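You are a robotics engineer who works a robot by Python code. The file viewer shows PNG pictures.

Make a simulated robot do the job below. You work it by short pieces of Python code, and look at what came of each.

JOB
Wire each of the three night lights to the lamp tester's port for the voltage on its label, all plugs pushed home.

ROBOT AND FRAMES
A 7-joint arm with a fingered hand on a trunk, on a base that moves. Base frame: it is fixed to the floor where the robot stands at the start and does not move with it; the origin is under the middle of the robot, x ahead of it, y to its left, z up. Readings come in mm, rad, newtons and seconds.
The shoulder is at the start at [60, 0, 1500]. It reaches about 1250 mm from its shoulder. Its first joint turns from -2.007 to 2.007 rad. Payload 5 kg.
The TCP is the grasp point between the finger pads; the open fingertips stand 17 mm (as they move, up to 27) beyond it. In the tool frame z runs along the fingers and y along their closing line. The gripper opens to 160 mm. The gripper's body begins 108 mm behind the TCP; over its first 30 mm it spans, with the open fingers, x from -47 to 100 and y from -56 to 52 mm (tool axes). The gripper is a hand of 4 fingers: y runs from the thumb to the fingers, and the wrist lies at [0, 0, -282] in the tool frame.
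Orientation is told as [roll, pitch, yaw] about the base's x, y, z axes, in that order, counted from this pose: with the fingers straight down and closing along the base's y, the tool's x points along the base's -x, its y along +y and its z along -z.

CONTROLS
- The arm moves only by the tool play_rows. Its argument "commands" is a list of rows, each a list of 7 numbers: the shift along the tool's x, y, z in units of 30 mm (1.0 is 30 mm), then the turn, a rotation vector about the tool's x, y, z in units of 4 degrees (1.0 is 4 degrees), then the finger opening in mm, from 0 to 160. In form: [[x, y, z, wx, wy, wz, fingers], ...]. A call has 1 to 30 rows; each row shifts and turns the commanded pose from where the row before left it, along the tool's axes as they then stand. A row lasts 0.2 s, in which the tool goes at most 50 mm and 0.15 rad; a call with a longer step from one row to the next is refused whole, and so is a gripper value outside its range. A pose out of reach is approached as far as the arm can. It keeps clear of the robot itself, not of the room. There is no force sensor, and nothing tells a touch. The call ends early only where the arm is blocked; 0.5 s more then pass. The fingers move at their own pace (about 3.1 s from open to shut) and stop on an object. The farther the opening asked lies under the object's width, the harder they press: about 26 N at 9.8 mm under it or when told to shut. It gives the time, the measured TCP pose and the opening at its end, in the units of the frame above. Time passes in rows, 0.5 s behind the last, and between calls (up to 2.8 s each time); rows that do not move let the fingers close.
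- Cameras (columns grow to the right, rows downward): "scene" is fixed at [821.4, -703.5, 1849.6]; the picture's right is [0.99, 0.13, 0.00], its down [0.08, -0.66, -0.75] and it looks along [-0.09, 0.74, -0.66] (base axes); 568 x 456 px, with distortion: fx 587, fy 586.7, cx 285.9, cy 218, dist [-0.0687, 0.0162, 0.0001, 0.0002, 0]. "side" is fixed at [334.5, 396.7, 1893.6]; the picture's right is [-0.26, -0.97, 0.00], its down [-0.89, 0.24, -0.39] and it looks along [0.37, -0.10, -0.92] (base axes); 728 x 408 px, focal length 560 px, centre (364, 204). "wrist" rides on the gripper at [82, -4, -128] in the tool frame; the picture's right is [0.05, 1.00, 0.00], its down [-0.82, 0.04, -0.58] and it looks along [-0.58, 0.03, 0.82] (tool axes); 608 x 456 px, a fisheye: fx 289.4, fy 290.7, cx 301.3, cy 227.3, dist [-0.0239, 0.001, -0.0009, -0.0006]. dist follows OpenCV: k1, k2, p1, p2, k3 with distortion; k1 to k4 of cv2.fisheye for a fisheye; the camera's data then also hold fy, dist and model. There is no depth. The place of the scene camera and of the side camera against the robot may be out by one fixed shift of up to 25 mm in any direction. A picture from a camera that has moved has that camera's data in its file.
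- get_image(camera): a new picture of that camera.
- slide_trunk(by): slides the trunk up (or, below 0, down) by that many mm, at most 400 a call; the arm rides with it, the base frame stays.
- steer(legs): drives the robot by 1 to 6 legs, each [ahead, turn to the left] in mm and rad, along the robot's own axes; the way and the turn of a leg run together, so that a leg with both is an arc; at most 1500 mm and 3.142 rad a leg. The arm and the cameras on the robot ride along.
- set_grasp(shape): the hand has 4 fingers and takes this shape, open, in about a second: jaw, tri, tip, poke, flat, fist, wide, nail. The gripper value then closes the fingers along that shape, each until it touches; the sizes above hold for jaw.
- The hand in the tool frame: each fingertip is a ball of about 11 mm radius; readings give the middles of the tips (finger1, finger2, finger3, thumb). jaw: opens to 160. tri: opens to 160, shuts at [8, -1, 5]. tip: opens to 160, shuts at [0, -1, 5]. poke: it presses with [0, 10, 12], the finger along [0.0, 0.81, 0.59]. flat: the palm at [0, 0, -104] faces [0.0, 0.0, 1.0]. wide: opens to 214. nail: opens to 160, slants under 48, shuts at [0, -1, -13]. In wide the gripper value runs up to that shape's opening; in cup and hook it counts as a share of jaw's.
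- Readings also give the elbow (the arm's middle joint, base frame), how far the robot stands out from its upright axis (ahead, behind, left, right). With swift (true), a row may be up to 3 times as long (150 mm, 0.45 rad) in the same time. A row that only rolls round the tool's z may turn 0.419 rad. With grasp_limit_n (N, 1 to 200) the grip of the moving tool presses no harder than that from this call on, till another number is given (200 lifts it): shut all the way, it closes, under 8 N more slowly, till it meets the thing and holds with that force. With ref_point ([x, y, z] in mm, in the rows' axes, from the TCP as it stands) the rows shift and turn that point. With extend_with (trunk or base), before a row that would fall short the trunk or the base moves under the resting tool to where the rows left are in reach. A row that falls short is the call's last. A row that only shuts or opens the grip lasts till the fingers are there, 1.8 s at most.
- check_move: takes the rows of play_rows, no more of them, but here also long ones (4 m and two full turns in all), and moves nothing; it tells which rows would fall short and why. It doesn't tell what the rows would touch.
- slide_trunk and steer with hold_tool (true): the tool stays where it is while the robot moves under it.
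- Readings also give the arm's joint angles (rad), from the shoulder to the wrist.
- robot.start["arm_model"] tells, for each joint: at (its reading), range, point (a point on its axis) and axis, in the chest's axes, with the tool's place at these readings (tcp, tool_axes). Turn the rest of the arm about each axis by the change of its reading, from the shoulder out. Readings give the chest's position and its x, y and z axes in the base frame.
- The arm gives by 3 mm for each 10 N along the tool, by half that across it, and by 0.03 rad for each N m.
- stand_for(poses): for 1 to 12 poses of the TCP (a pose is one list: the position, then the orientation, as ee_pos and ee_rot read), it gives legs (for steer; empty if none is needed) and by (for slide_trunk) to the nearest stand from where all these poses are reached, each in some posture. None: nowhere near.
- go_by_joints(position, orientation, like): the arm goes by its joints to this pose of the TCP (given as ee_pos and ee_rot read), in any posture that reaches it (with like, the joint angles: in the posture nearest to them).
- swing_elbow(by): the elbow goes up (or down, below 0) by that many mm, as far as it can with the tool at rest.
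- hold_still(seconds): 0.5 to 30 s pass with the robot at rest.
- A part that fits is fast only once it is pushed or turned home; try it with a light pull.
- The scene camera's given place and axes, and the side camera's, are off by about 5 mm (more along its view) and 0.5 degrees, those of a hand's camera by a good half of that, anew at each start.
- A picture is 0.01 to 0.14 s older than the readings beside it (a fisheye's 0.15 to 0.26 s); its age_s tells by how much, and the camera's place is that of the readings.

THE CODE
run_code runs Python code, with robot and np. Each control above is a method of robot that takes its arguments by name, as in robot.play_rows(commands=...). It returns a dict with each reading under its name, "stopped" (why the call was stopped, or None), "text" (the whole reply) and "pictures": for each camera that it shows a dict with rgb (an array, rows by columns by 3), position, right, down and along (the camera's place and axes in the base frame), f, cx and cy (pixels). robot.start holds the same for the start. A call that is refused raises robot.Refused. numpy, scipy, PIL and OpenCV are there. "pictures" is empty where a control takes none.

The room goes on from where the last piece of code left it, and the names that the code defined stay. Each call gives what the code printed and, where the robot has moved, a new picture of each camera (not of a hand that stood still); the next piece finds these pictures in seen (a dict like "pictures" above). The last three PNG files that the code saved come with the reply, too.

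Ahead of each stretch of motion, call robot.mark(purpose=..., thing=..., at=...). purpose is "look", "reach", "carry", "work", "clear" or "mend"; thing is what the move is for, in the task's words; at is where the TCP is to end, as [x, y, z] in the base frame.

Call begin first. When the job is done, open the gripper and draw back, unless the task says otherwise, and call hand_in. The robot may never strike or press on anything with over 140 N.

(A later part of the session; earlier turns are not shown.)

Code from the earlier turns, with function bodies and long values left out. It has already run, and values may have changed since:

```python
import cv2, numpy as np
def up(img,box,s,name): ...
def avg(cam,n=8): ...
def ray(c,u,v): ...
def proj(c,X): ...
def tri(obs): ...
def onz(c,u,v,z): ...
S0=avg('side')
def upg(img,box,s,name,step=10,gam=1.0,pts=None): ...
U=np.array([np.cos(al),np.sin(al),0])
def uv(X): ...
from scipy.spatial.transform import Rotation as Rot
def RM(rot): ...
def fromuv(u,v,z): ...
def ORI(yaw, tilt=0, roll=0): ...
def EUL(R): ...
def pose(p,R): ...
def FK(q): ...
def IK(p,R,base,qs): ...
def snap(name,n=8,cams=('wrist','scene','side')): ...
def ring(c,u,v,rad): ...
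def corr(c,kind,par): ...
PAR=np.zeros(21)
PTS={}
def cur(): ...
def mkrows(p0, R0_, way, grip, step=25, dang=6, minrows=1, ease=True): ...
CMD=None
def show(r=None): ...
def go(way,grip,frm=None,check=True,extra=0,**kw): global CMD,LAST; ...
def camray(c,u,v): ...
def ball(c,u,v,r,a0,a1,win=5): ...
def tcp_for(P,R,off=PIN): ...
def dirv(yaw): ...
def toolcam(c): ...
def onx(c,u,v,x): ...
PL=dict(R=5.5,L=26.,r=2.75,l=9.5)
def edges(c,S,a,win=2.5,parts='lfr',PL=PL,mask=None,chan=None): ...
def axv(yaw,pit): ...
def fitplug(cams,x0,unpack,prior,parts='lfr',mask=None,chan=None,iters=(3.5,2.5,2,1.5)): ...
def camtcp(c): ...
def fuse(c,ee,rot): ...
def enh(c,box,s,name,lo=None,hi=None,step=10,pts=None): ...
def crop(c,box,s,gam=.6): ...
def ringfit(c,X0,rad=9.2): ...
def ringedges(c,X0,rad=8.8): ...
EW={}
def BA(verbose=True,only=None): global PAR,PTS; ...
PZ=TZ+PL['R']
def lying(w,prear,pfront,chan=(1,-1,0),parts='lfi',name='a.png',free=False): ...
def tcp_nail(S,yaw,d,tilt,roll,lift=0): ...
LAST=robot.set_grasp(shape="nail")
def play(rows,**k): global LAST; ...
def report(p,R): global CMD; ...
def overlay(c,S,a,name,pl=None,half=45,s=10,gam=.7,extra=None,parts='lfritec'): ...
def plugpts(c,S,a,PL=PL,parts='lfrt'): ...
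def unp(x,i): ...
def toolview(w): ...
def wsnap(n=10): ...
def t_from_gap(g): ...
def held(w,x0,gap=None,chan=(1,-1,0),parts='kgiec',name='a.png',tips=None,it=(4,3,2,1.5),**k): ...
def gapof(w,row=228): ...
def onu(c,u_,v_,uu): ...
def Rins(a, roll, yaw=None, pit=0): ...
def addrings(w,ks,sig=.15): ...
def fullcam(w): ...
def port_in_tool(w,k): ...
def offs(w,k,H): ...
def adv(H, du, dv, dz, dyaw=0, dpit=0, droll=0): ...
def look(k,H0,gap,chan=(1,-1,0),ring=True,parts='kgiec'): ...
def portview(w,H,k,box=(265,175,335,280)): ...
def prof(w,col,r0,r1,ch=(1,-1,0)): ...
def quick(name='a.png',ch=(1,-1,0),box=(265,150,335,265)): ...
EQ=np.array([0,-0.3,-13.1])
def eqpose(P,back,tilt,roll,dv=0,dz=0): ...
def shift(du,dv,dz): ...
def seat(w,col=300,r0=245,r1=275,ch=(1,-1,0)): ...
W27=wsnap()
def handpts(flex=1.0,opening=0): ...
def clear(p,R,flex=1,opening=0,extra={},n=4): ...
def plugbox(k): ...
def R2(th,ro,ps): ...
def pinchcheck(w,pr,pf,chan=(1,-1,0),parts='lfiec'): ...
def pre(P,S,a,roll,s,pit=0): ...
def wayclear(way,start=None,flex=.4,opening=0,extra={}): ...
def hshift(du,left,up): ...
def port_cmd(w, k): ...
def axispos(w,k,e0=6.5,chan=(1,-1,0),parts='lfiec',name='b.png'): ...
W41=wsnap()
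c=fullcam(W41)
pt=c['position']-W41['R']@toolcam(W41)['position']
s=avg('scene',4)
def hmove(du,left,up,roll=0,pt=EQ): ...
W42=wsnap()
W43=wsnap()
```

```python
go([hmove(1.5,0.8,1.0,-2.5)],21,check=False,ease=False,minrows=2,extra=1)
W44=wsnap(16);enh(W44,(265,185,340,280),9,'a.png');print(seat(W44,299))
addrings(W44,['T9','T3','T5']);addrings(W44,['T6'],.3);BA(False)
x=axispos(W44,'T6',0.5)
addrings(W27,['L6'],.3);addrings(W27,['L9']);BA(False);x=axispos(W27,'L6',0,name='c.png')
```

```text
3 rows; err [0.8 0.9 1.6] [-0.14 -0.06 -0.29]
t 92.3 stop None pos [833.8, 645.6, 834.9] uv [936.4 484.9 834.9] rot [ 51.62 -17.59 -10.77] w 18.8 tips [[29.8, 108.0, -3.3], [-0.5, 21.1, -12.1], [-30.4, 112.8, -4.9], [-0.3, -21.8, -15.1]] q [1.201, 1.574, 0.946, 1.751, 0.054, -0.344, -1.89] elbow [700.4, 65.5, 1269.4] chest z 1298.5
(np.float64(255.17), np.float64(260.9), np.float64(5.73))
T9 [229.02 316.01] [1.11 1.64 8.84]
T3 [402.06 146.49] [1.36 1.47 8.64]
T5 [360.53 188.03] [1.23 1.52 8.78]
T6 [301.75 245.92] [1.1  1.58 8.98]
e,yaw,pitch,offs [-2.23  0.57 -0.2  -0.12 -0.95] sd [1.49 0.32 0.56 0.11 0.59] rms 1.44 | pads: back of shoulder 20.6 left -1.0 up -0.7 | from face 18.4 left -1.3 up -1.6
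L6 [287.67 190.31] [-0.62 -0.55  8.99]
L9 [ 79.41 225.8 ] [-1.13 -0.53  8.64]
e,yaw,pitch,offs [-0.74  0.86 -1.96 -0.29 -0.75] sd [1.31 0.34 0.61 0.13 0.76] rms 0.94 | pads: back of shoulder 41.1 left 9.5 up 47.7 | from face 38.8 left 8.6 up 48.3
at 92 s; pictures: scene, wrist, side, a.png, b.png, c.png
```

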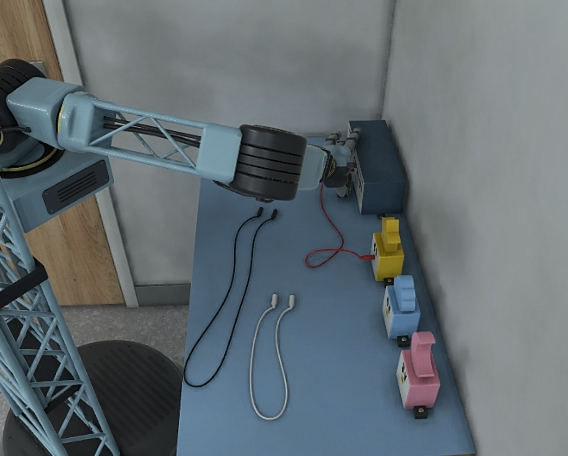

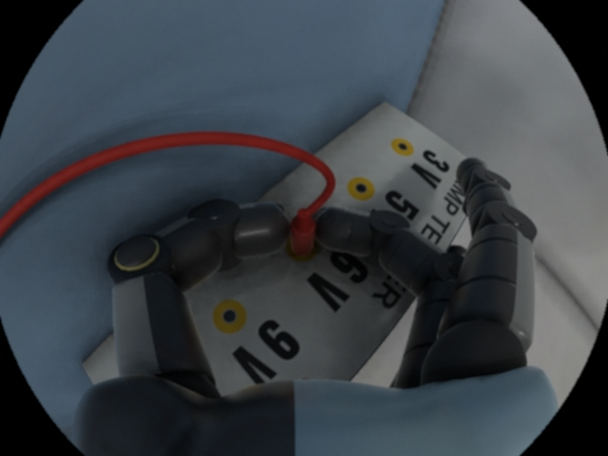

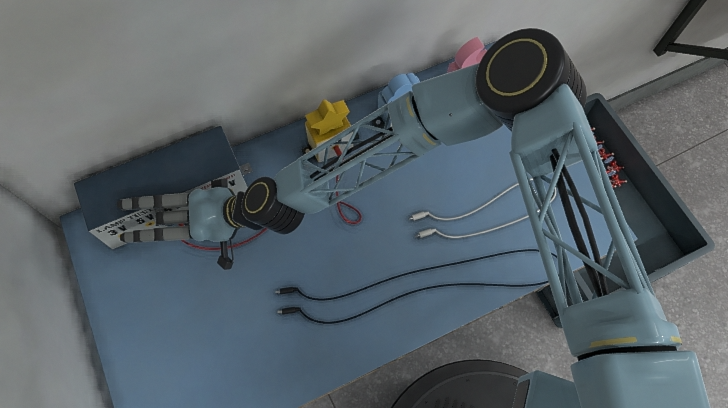

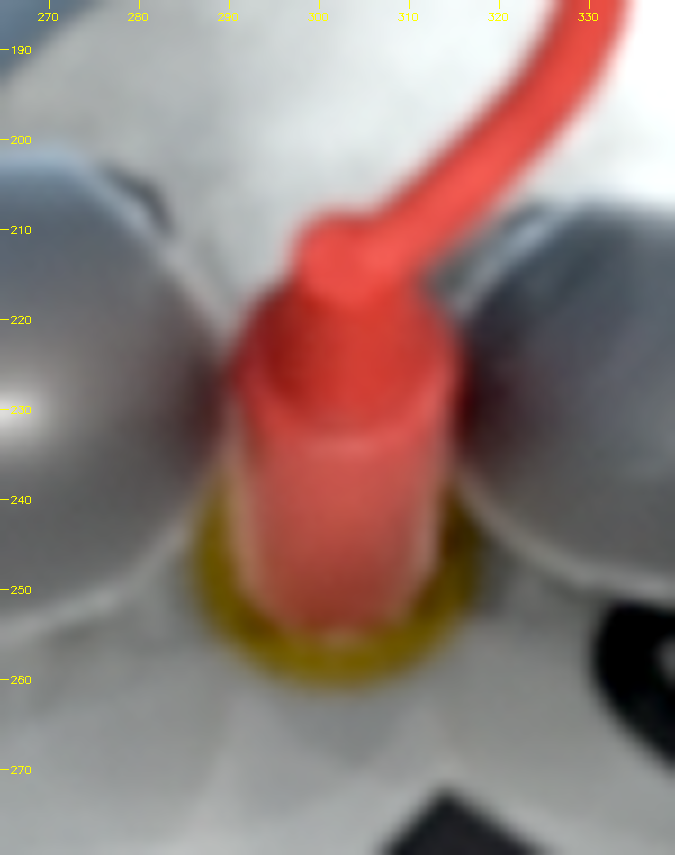

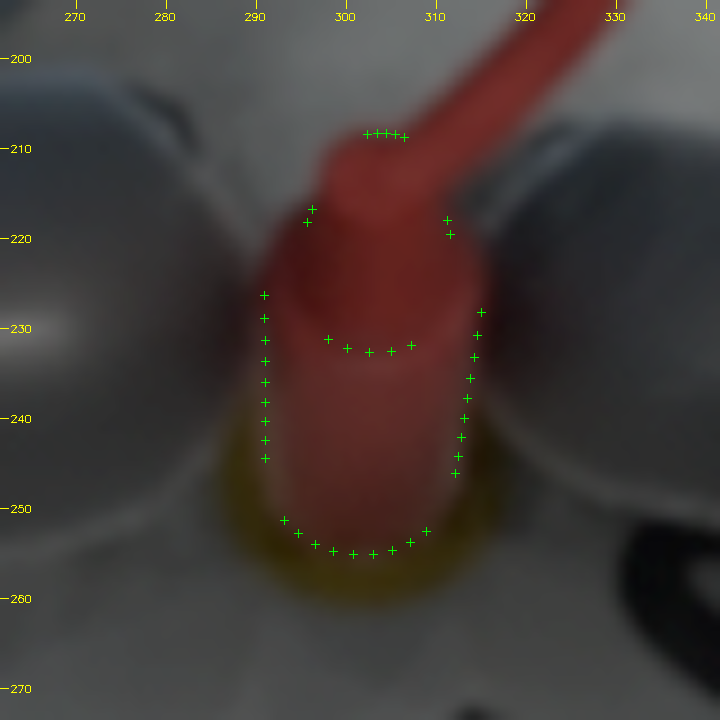

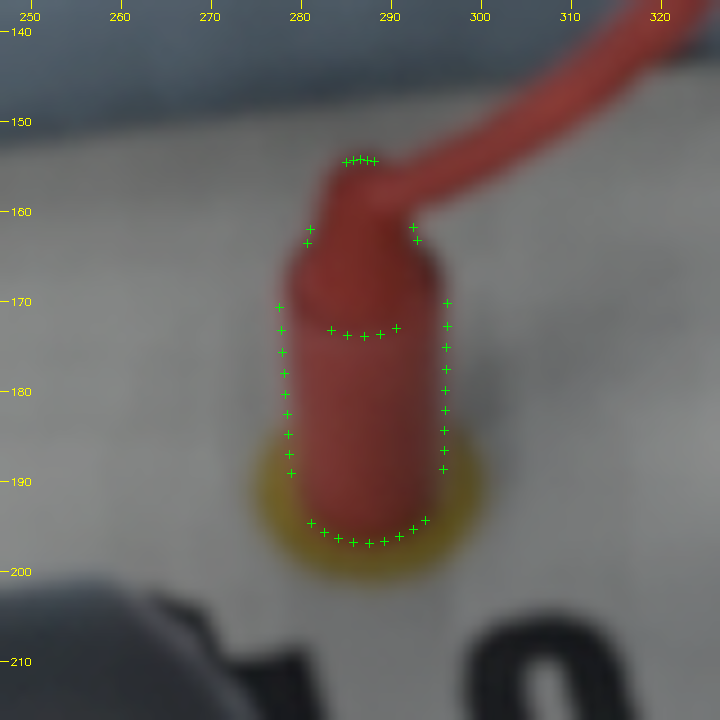

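```python
def depth(w,k,chan=(1,-1,0),parts='lfiec',name=None,e0=0):
    c=toolcam(w);P=port_in_tool(w,k);R=w['R'];u=R.T@U;l=np.array([0,1.,0]);l=l-(l@u)*u;l/=np.linalg.norm(l);up=np.cross(u,l)
    def un(x):
        a=u+l*np.radians(x[1])+up*np.radians(x[2]);a/=np.linalg.norm(a);return P-x[0]*a+l*x[3],a,PL
    x,sd,ED,rms=fitplug([c],[e0,0,0,0],un,lambda x:[x[3]/.4],parts=parts,chan=chan,iters=(4,2.5,1.5))
    print(k,'gap,yaw,pitch,lat',x.round(2),'sd',sd.round(2),'rms',round(rms,2))
    if name: overlay(c,*un(x)[:2],name,half=40,s=9,parts=parts)
    return x
w=wsnap(16);w['tcp'],w['R']=W44['tcp'],W44['R'];EW[id(w)]=EW[id(W44)];W44b=w
depth(W44,'T6');depth(W44b,'T6',name='a.png');depth(W27,'L6');print(seat(W44,302),seat(W44b,302))
```

```text
T6 gap,yaw,pitch,lat [ 0.22  0.51 -0.9  -0.18] sd [0.26 0.35 0.3  0.11] rms 1.6
T6 gap,yaw,pitch,lat [ 0.11  0.55 -0.79 -0.29] sd [0.25 0.32 0.29 0.1 ] rms 1.67
L6 gap,yaw,pitch,lat [ 0.56  0.82 -2.47 -0.25] sd [0.25 0.35 0.4  0.13] rms 1.0
(np.float64(255.47), np.float64(261.1), np.float64(5.63)) (np.float64(255.69), np.float64(261.11), np.float64(5.42))
at 92 s; pictures: a.png
```

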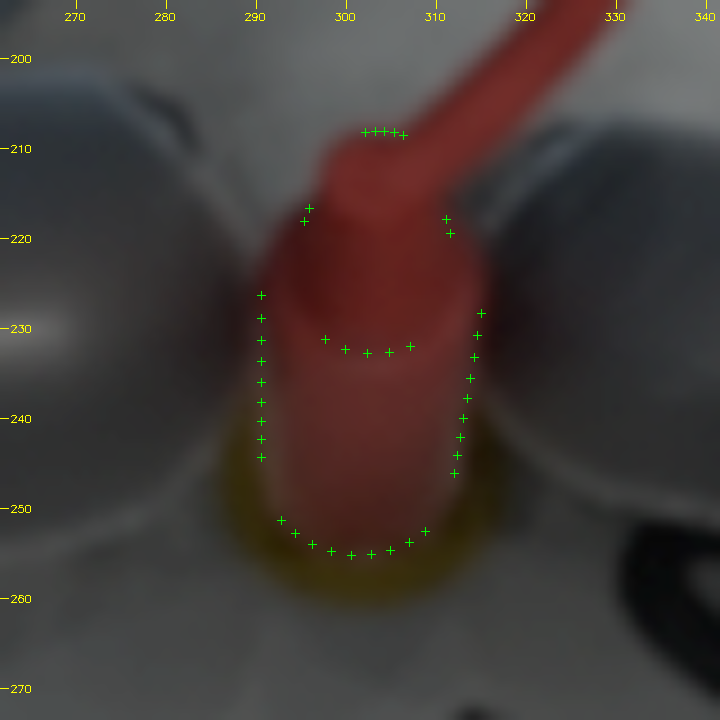

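```python
Sc=corr(S0,'side',PAR)
def sidelying(rear,front,c=None):
    c=c or Sc;a=onz(c,*rear,PZ);b=onz(c,*front,PZ);y=np.degrees(np.arctan2(*(b-a)[1::-1]));return b,y,np.linalg.norm(b-a)
for n,r_,f_ in[('red1',(182,245.0),(162.3,251.0)),('wh1',(428.3,212.5),(412.3,217.3)),('wh2',(435.3,229.2),(419.3,234.7)),('blk1',(297,288.3),(279.3,290.5)),('blk2',(299.5,308.3),(281.5,311))]:
    S,y,L=sidelying(r_,f_);print(n,S.round(1),uv(S),round(y,1),round(L,1))
Sw1,yw1,_=sidelying((428.3,212.5),(412.3,217.3))
p,R=tcp_nail(Sw1,yw1,22,26,7);ph=p+[0,0,34]
pa,Ra=hshift(-1,0,24);pb=pa+[0,0,30]-25*U
way=[(pa,Ra),(pb,Ra),(fromuv(830,330,925),ORI(35,26,22)),(fromuv(760,90,890),ORI(85,26,8)),(ph,R)]
EX={**plugbox('T6'),**plugbox('L6')}
print(wayclear(way,flex=0,opening=18,extra=EX));rows=mkrows(*CMD,way,22,step=34,dang=7.5);print(len(rows),robot.check_move(commands=rows)['text'])
```

```text
red1 [790.8 686.2 803.9] [901.4 532.6 803.9] 93.4 40.2
wh1 [729.4 177.2 803.9] [749.4  43.  803.9] 92.6 35.4
wh2 [689.  174.7 803.9] [709.2  47.8 803.9] 94.7 35.5
blk1 [649.5 475.1 803.9] [724.4 350.4 803.9] 82.1 34.8
blk2 [608.7 479.3 803.9] [685.1 361.9 803.9] 83.5 35.0
[(0.2, 'f2', 'pT6'), (9.2, 'th', 'tester'), (24.2, 'th', 'pT6'), (88.9, 'th', 'table'), (36.3, 'th', 'table')]
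20 every row is in reach
fingertips at the last pose, as now bent (base frame): [[621.0, 128.0, 840.0], [709.0, 155.0, 850.0], [617.0, 181.0, 868.0], [751.0, 156.0, 848.0]]
at 92 s; pictures: scene, wrist, side
```

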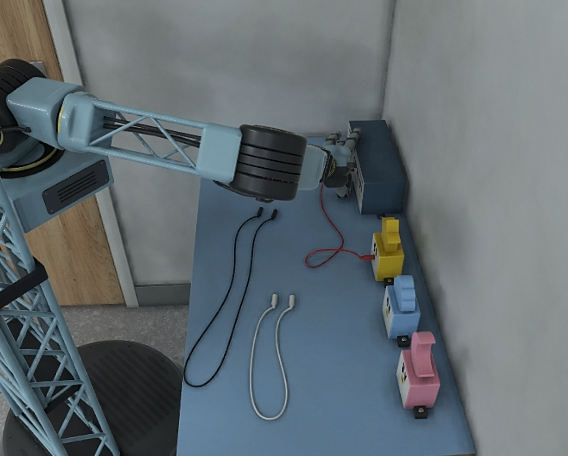

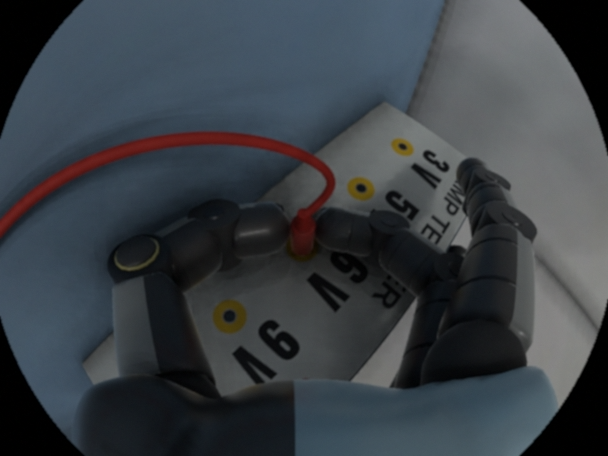

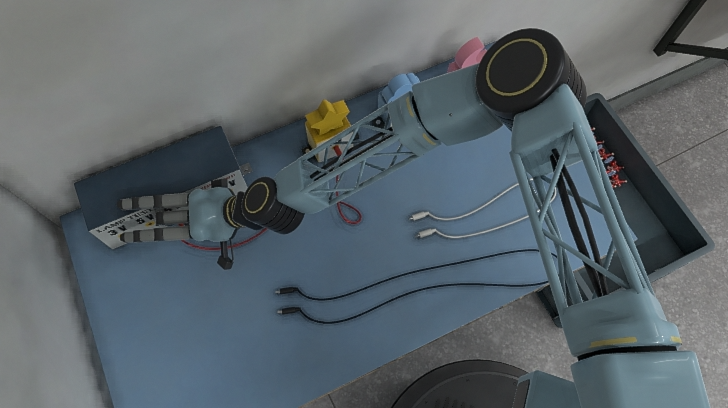

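```python
robot.mark(purpose="clear",thing="red plug in the tester's 6 V port",at=[float(v) for v in pb.round()])
go([(pa,Ra),(pb,Ra)],24,step=15,check=False,ease=False)
W45=wsnap()
robot.mark(purpose="reach",thing="plug of the white cable",at=[float(v) for v in p.round()])
go(way[2:],22,step=36,dang=7.5,check=False)
W46=wsnap(12);enh(W46,(230,100,420,260),6,'a.png')
enh(W45,(220,110,380,270),6,'b.png')
```

```text
5 rows; err [ 0.1  0.6 -1.1] [-0.14 -0.06 -0.29]
t 93.9 stop None pos [810.8, 623.0, 878.1] uv [909.7 466.9 878.1] rot [ 51.62 -17.59 -10.77] w 25.8 tips [[30.1, 124.4, -13.9], [-0.4, 23.3, -12.5], [-30.2, 123.7, -15.6], [-0.1, -25.1, -14.1]] q [1.255, 1.506, 0.956, 1.878, 0.079, -0.387, -1.89] elbow [696.1, 38.1, 1312.3] chest z 1303.3
17 rows; err [ 0.6  0.6 -1.2] [-0.18  0.07  0.1 ]
t 97.7 stop None pos [729.2, 161.5, 835.8] uv [746.4  27.6 835.8] rot [  7.85 -25.61  89.27] w 23.0 tips [[30.1, 124.3, -14.9], [0.4, 22.8, -11.8], [-29.7, 124.9, -14.3], [-0.4, -23.7, -14.1]] q [1.751, 1.206, 0.716, 1.958, -0.648, 0.501, -2.889] elbow [565.2, -174.4, 1450.7] chest z 1300.5
at 98 s; pictures: scene, wrist, side, a.png, b.png
```

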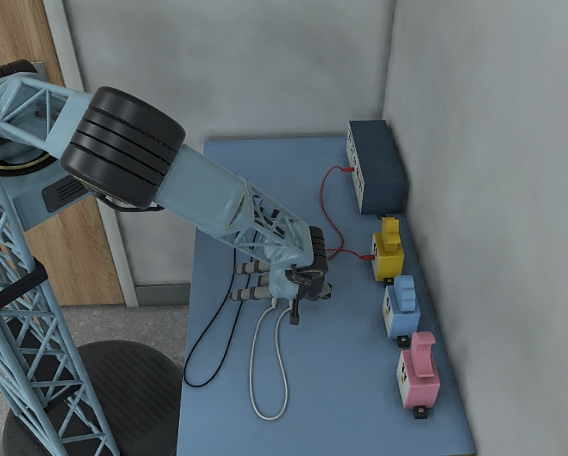

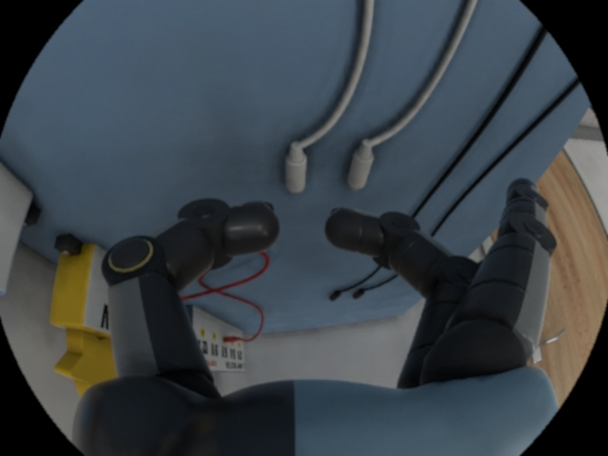

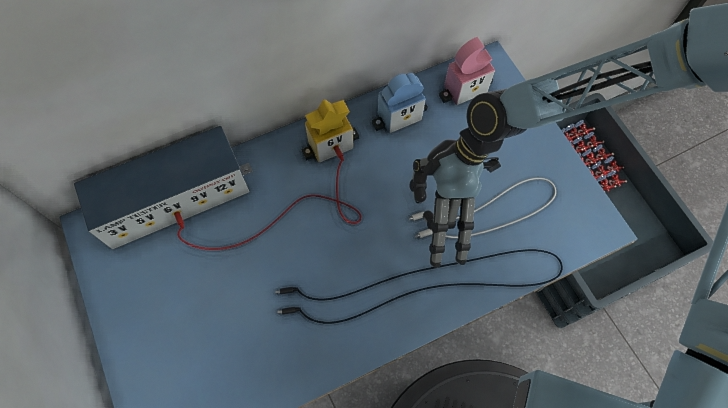

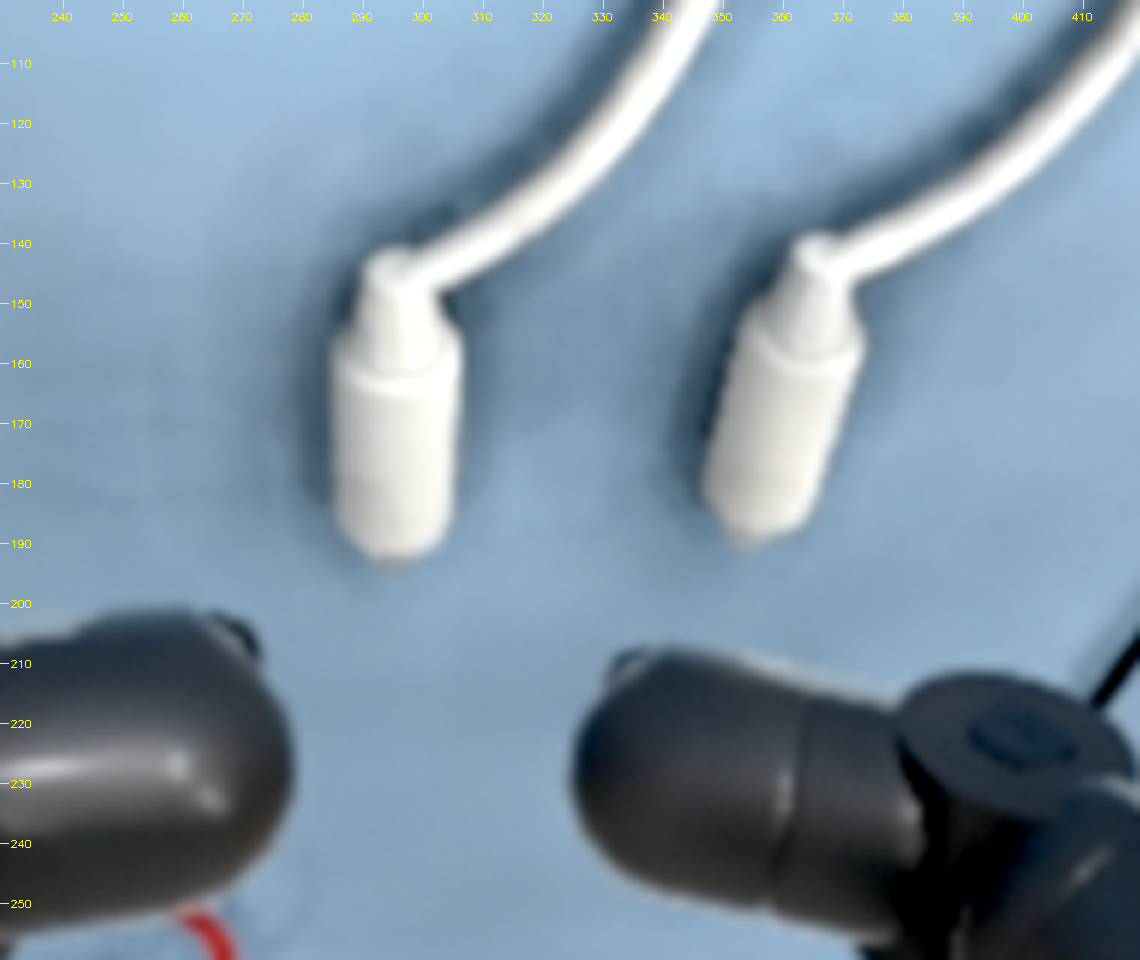

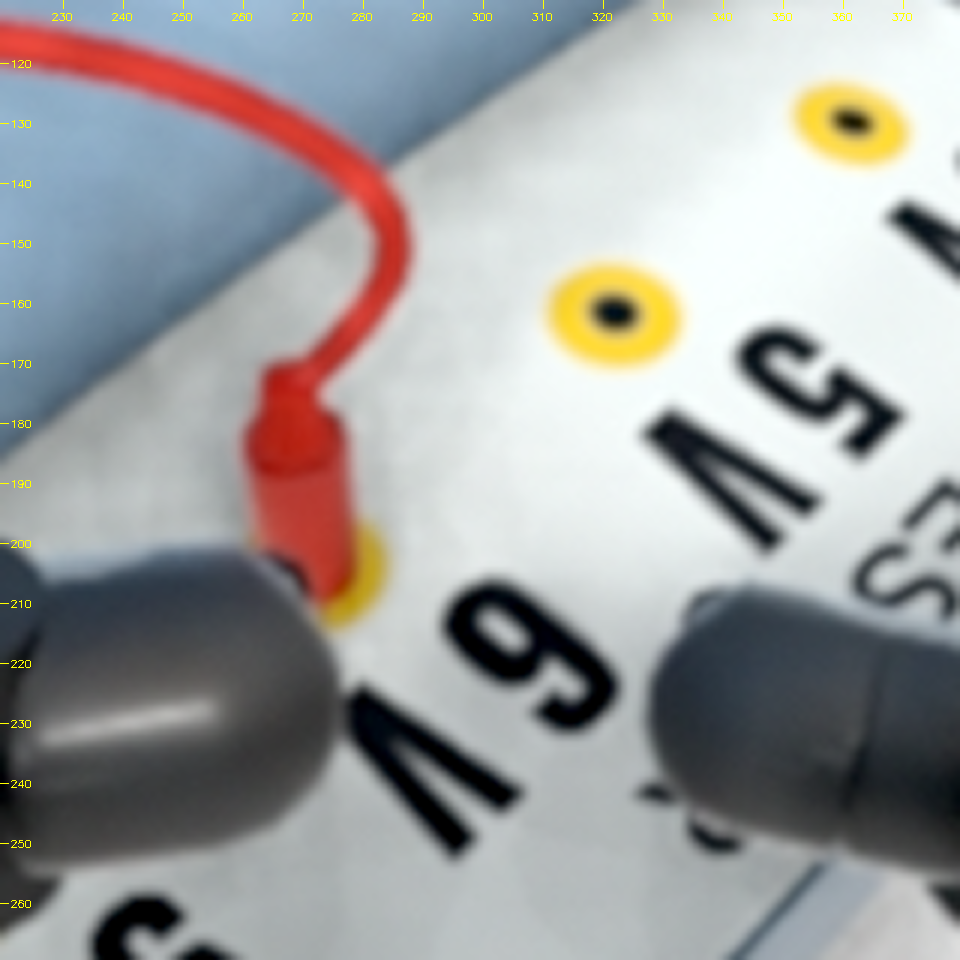

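```python
WH=(1,0,-.5)
Sw1,yw1=lying(W46,(295.7,158),(295,184),chan=WH,parts='lfec',free=True)
Sw2,yw2=lying(W46,(363.5,154),(356,181),chan=WH,parts='lfec',free=True,name='b.png')
p,R=tcp_nail(Sw1,yw1,21.5,26,7);print(p,CMD[0],W46['tcp'])
print(robot.check_move(commands=mkrows(*CMD,[(p,R)],22,step=8))['text'])
t=W46['R']@np.array([30,112,-5.])+p;print('f1',uv(t))
c=corr(W46,'wrist',PAR)
for q in[(540,35),(480,130),(420,208),(575,85),(500,160),(435,230)]: print(uv(onz(c,*q,800)))
```

```text
shoulder [728.25 178.97  93.33   6.13  26.96] sd [0.09 0.17 0.27 0.06 0.21] rms 0.51 uv [748.6  44.9 803.9]
shoulder [687.74 176.16  93.71   6.18  27.11] sd [0.11 0.18 0.3  0.05 0.23] rms 0.59 uv [708.2  49.5 803.9]
[727.65321905 163.10941606 802.96788687] [728.58774056 160.86907478 836.96788687] [729.04546182 161.09656879 836.49315625]
every row is in reach
fingertips at the last pose, as now bent (base frame): [[606.0, 123.0, 819.0], [706.0, 157.0, 817.0], [605.0, 177.0, 845.0], [752.0, 159.0, 813.0]]
f1 [630.   15.7 808.2]
[605.7 -67.2 800. ]
[623.4  10.5 800. ]
[645.1 103.3 800. ]
[548.  -39.7 800. ]
[587.1  43.5 800. ]
[612.5 154.1 800. ]
at 98 s; pictures: scene, wrist, side, a.png, b.png
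```

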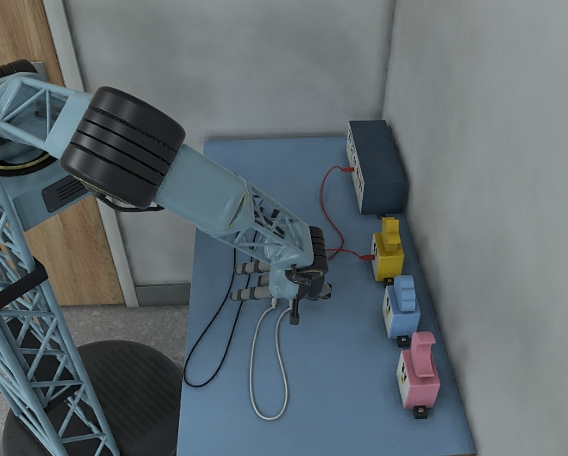

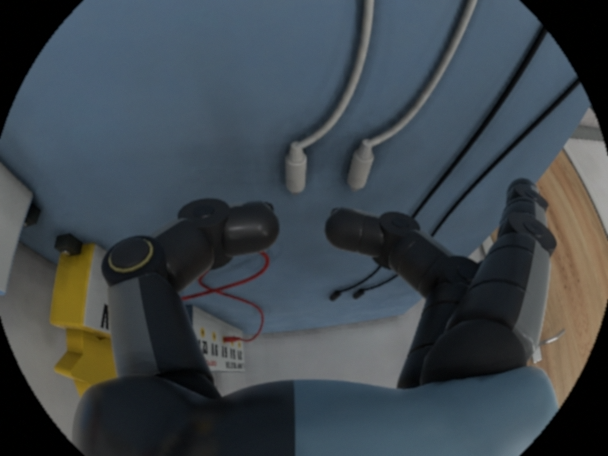

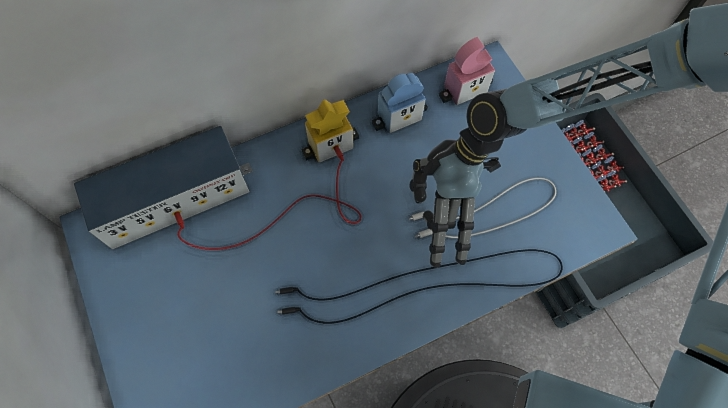

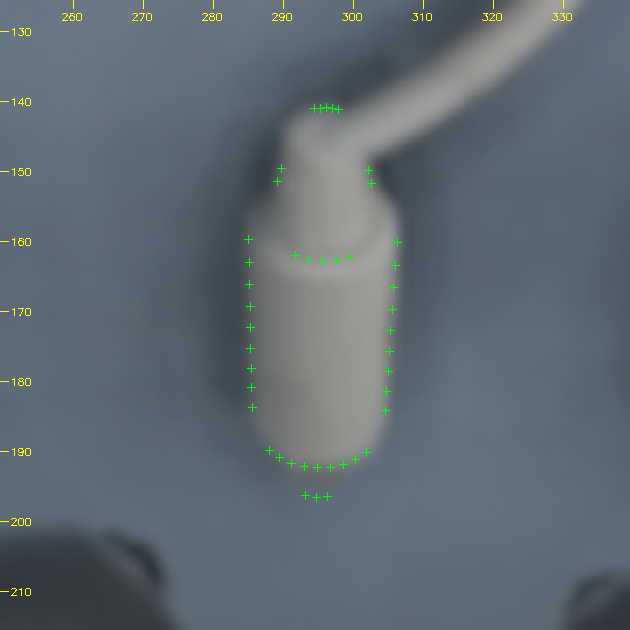

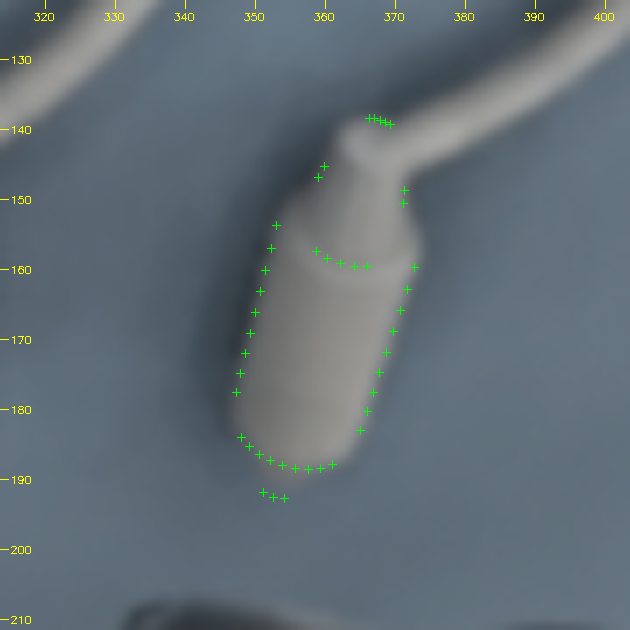

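```python
PLR=dict(PL);PLW=dict(PL,R=6.15,L=27.,Rf=5.8);PL.update(PLW)
p,R=tcp_nail(Sw1,yw1,22.5,26,7.5)
go([(p-[0,0,1.7],R)],21,step=8,check=False)
W47=wsnap();enh(W47,(210,140,420,280),5,'a.png')
S_,y_=pinchcheck(W47,(300,205),(299,230),chan=WH,parts='lfec')
```

```text
6 rows; err [1.  1.2 3.4] [ 0.02 -0.07 -0.06]
t 99.3 stop None pos [728.7, 163.3, 804.8] uv [746.2  29.4 804.8] rot [  8.25 -25.78  89.67] w 22.3 tips [[30.1, 124.3, -14.9], [-0.1, 21.0, -12.2], [-29.7, 124.9, -14.3], [-0.1, -23.2, -15.0]] q [1.728, 1.265, 0.686, 1.916, -0.668, 0.49, -2.901] elbow [577.0, -170.9, 1419.5] chest z 1300.6
shoulder [728.02 183.72  93.27   6.22  27.48] sd [0.09 0.21 0.27 0.05 0.25] rms 0.88 uv [749.2  49.7 803.9]
d 26.5 lat 0.7 ball z 816.0 yaw 93.3
at 99 s; pictures: scene, wrist, side, a.png, b.png
```

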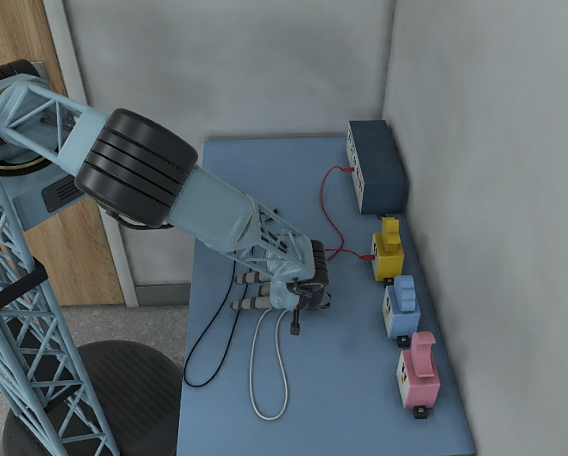

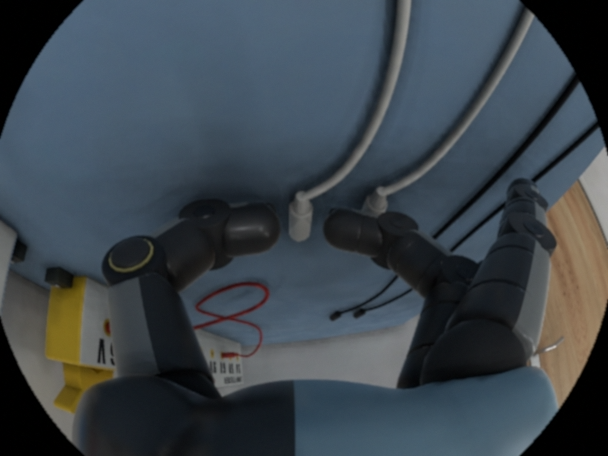

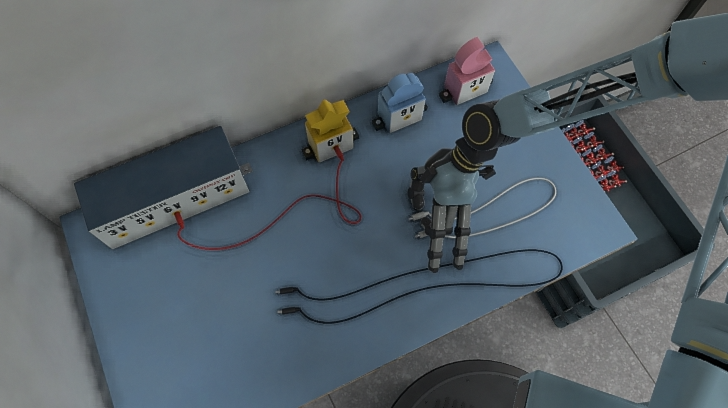

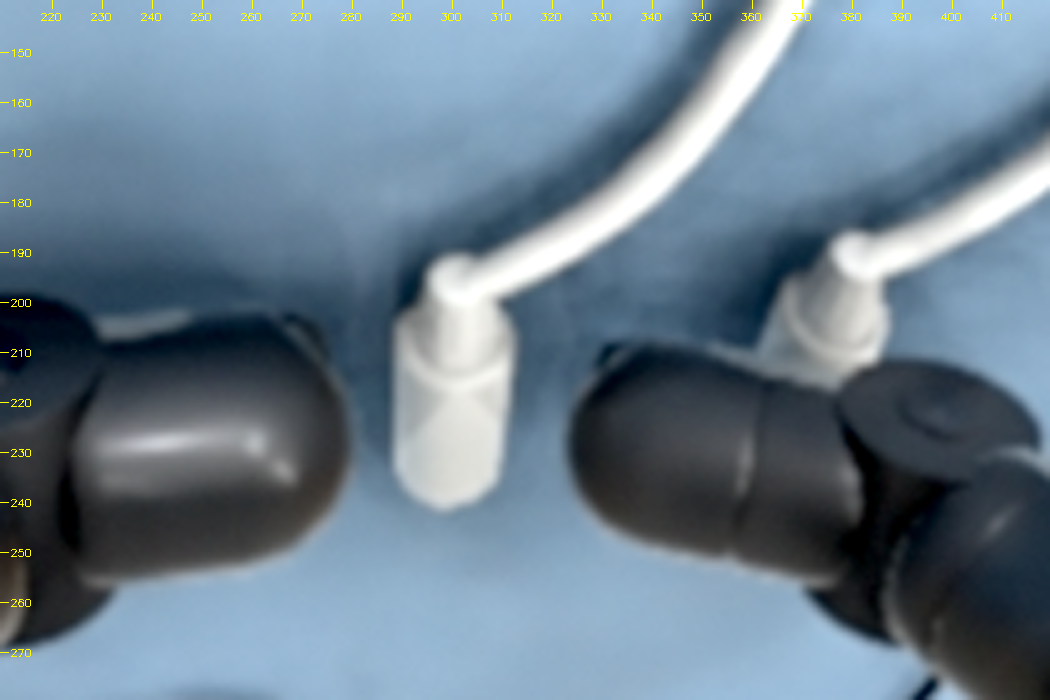

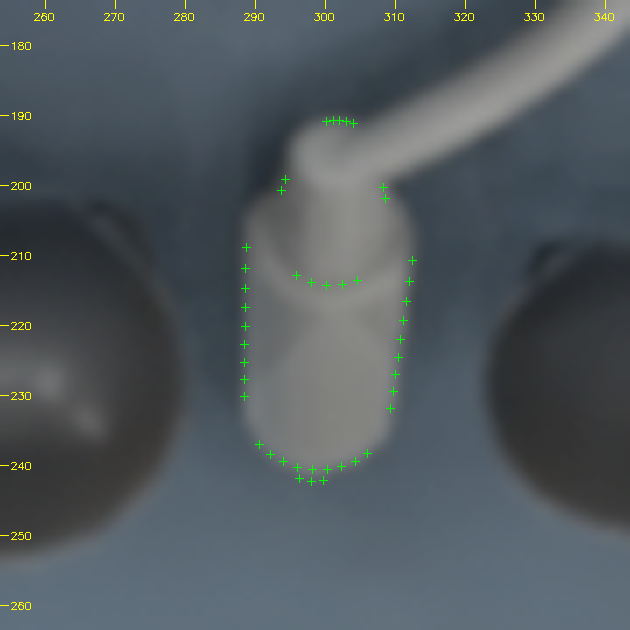

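```python
p,R=CMD
rows=mkrows(p,R,[(p+1.2*dirv(93)+[0,0,.6],R)],0,ease=False)+[[0,0,0,0,0,0,0]]*2
play(rows,grasp_limit_n=5);report(p+1.2*dirv(93)+[0,0,.6],R)
W48=wsnap();enh(W48,(230,160,380,280),6,'a.png')
assert LAST['gripper_width']>2.5
robot.mark(purpose="carry",thing="plug of the white cable to the 9 V night light",at=[922,126,838])
p,R=CMD
go([(p+np.array([0,0,40.]),R)],0,step=8,check=False,ease=False)
W49=wsnap();enh(W49,(230,160,380,280),6,'b.png')
for w in(W48,W49): a_,b_=prof(w,300,160,195,WH),prof(w,298,228,250,WH);print(a_,b_,round(b_-a_,2))
```

```text
err [0.1 0.2 1.5] [ 0.02 -0.07 -0.17]
t 100.4 stop None pos [727.7, 163.5, 803.5] uv [745.2  29.8 803.5] rot [  8.25 -25.78  89.55] w 3.8 tips [[30.1, 124.3, -14.9], [-0.2, 12.0, -10.1], [-29.7, 124.9, -14.3], [-0.4, -15.5, -13.1]] q [1.726, 1.264, 0.686, 1.918, -0.668, 0.489, -2.897] elbow [580.6, -168.7, 1420.6] chest z 1300.5
5 rows; err [-0.8  0.5 -0.4] [ 0.08  0.08 -0.38]
t 101.9 stop None pos [726.8, 163.8, 841.6] uv [744.4  30.3 841.6] rot [  8.42 -25.84  89.27] w 3.9 tips [[30.2, 111.1, -3.8], [0.1, 11.0, -10.9], [-30.5, 110.6, -3.3], [0.0, -17.1, -14.1]] q [1.752, 1.204, 0.728, 1.957, -0.644, 0.524, -2.889] elbow [568.4, -174.0, 1449.7] chest z 1300.4
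190.11 241.18 51.07
183.81 244.55 60.74
at 102 s; pictures: scene, wrist, side, a.png, b.png
```

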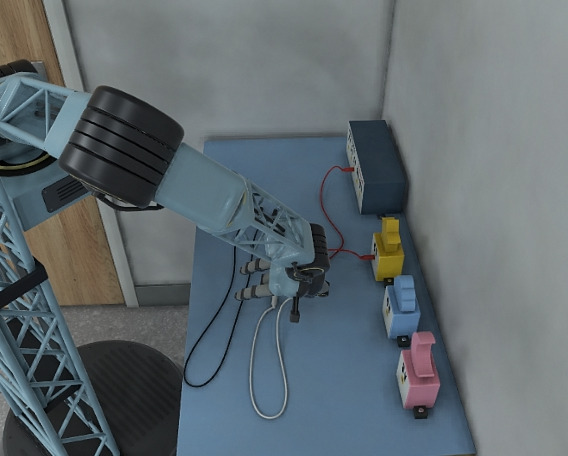

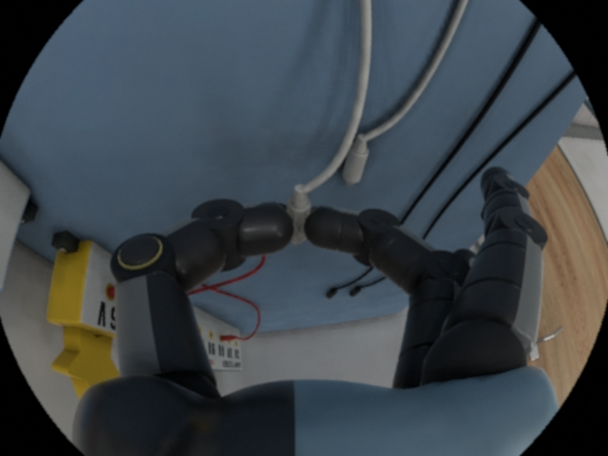

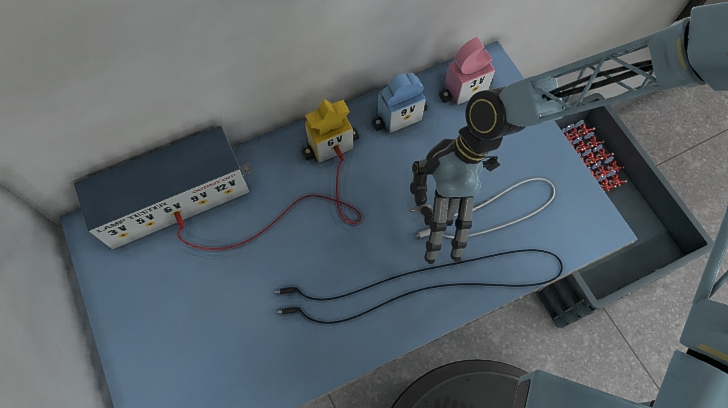

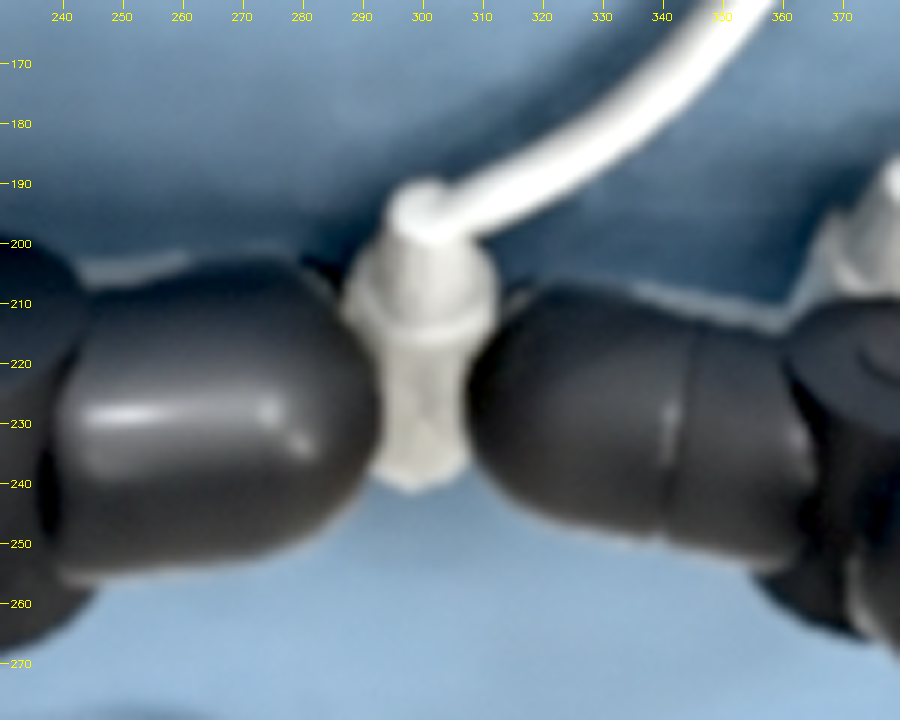

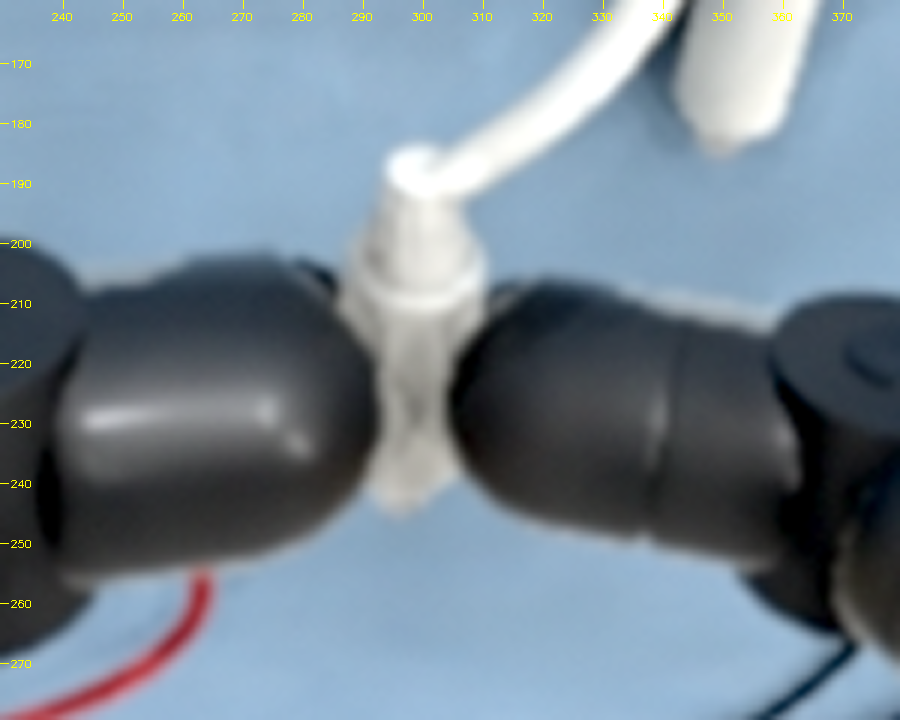

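```python
PL.update(PLR);PL.update(rt=2.0)
H49=held(W49,np.r_[-14,-1.5,2.5,18.5,0],5.6,chan=WH,parts='ktec',name='a.png')
x,S,a=H49
p,R=pre(PTS['L9'],S,a,18,22);print(uv(p),clear(p,R,.4),clear(p+27*U,R,1))
way=[(fromuv(775,15,868),ORI(72,24,10)),(fromuv(835,-30,868),ORI(25,20,16)),(p-20*U+[0,0,6],R),(p,R)]
EX={**plugbox('T6'),**plugbox('L6')}
print(wayclear(way,extra=EX));rows=mkrows(*CMD,way,0,step=25,dang=7.5);print(len(rows),robot.check_move(commands=rows)['text'])
```

```text
held [-14.47  -2.09   1.79  16.93  -0.89] sd [0.12 0.31 0.1  0.29 0.64] rms 1.11 d 18.0 t 9.4 tip [-23.3  -2.2   4.5] n 16
[904.8 -41.8 840.4] [(22.4, 'f3', 'L6'), (29.3, 'f3', 'L6top'), (37.3, 'th', 'L9'), (37.5, 'th', 'table')] [(9.6, 'f3', 'L9top'), (10.3, 'th', 'L9'), (11.9, 'f2', 'L9'), (13.6, 'palm', 'L9top')]
[(41.4, 'f1', 'table'), (66.3, 'th', 'table'), (38.7, 'f3', 'L6'), (22.4, 'f3', 'L6')]
14 every row is in reach
fingertips at the last pose, as now bent (base frame): [[846.0, 221.0, 870.0], [892.0, 129.0, 854.0], [904.0, 226.0, 887.0], [896.0, 101.0, 848.0]]
at 102 s; pictures: scene, wrist, side, a.png
```

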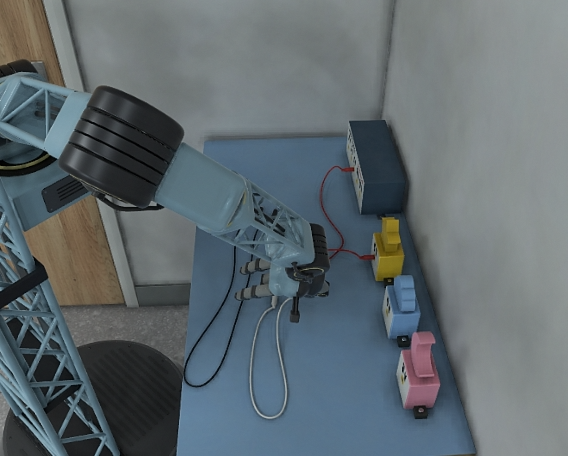

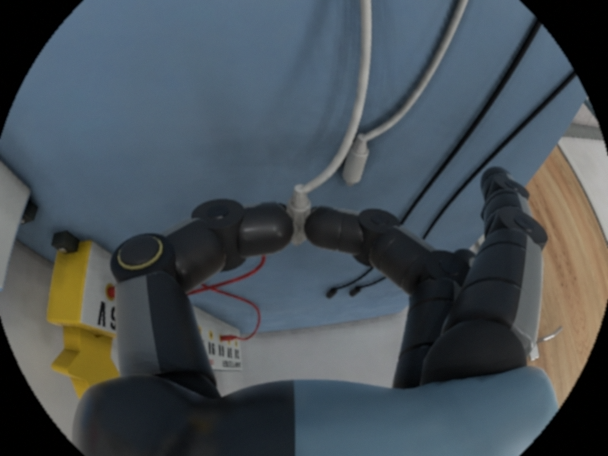

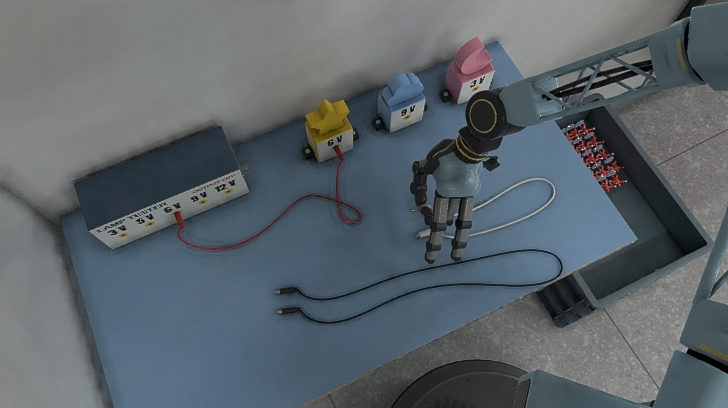

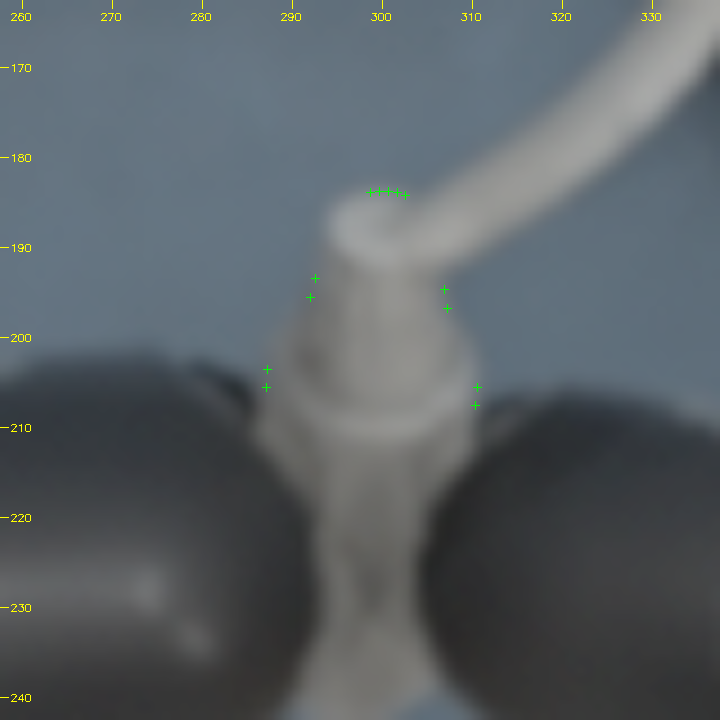

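```python
play(rows);report(p,R)
W50=wsnap(12);enh(W50,(240,160,360,300),7,'a.png')
addrings(W50,['L9','L3']);BA(only=['L9','L3'])
H50=held(W50,H49[0],5.0,chan=(1,0,0),parts='ktec',name=None)
x,S,a=H50;overlay(toolcam(W50),S,a,'b.png',half=45,s=9,parts='kgtiec')
d=offs(W50,'L9',H50)
```

```text
err [-1.4  1.1  1.2] [-0.11  0.07  0.09]
t 105.2 stop None pos [896.1, 122.9, 841.6] uv [903.6 -40.4 841.6] rot [ 18.68 -16.27   5.96] w 3.2 tips [[30.1, 104.4, -1.3], [0.1, 11.0, -10.9], [-29.8, 103.6, 0.3], [0.2, -16.3, -13.8]] q [1.539, 1.114, 0.49, 1.791, -0.106, 0.185, -1.972] elbow [607.9, -88.9, 1488.8] chest z 1300.5
L9 [291.31 261.55] [-0.18  0.26  8.68]
L3 [ 67.91 304.11] [ 0.43 -0.16  8.57]
par [-0.08  0.25 -3.14  0.02 -0.09  0.11] sd [0.28 0.31 0.37 0.07 0.06 0.04] cost 77.9 119
L3 [973.4 -39.7 842. ] [ 950.4 -214.3  842. ] [0.8 0.7 0.5]
L9 [943.1 127.3 842.1] [950.6 -44.5 842.1] [0.6 0.5 0.5]
[]
held [-14.71  -2.09   2.35  16.5   -0.36] sd [0.12 0.37 0.1  0.31 0.78] rms 0.6 d 18.4 t 9.9 tip [-23.5  -2.1   5. ] n 13
port - tip (u,v,z): [22.77 -1.65 -0.98]  plug yaw err 0.5 pitch 0.5
at 105 s; pictures: scene, wrist, side, a.png, b.png
```

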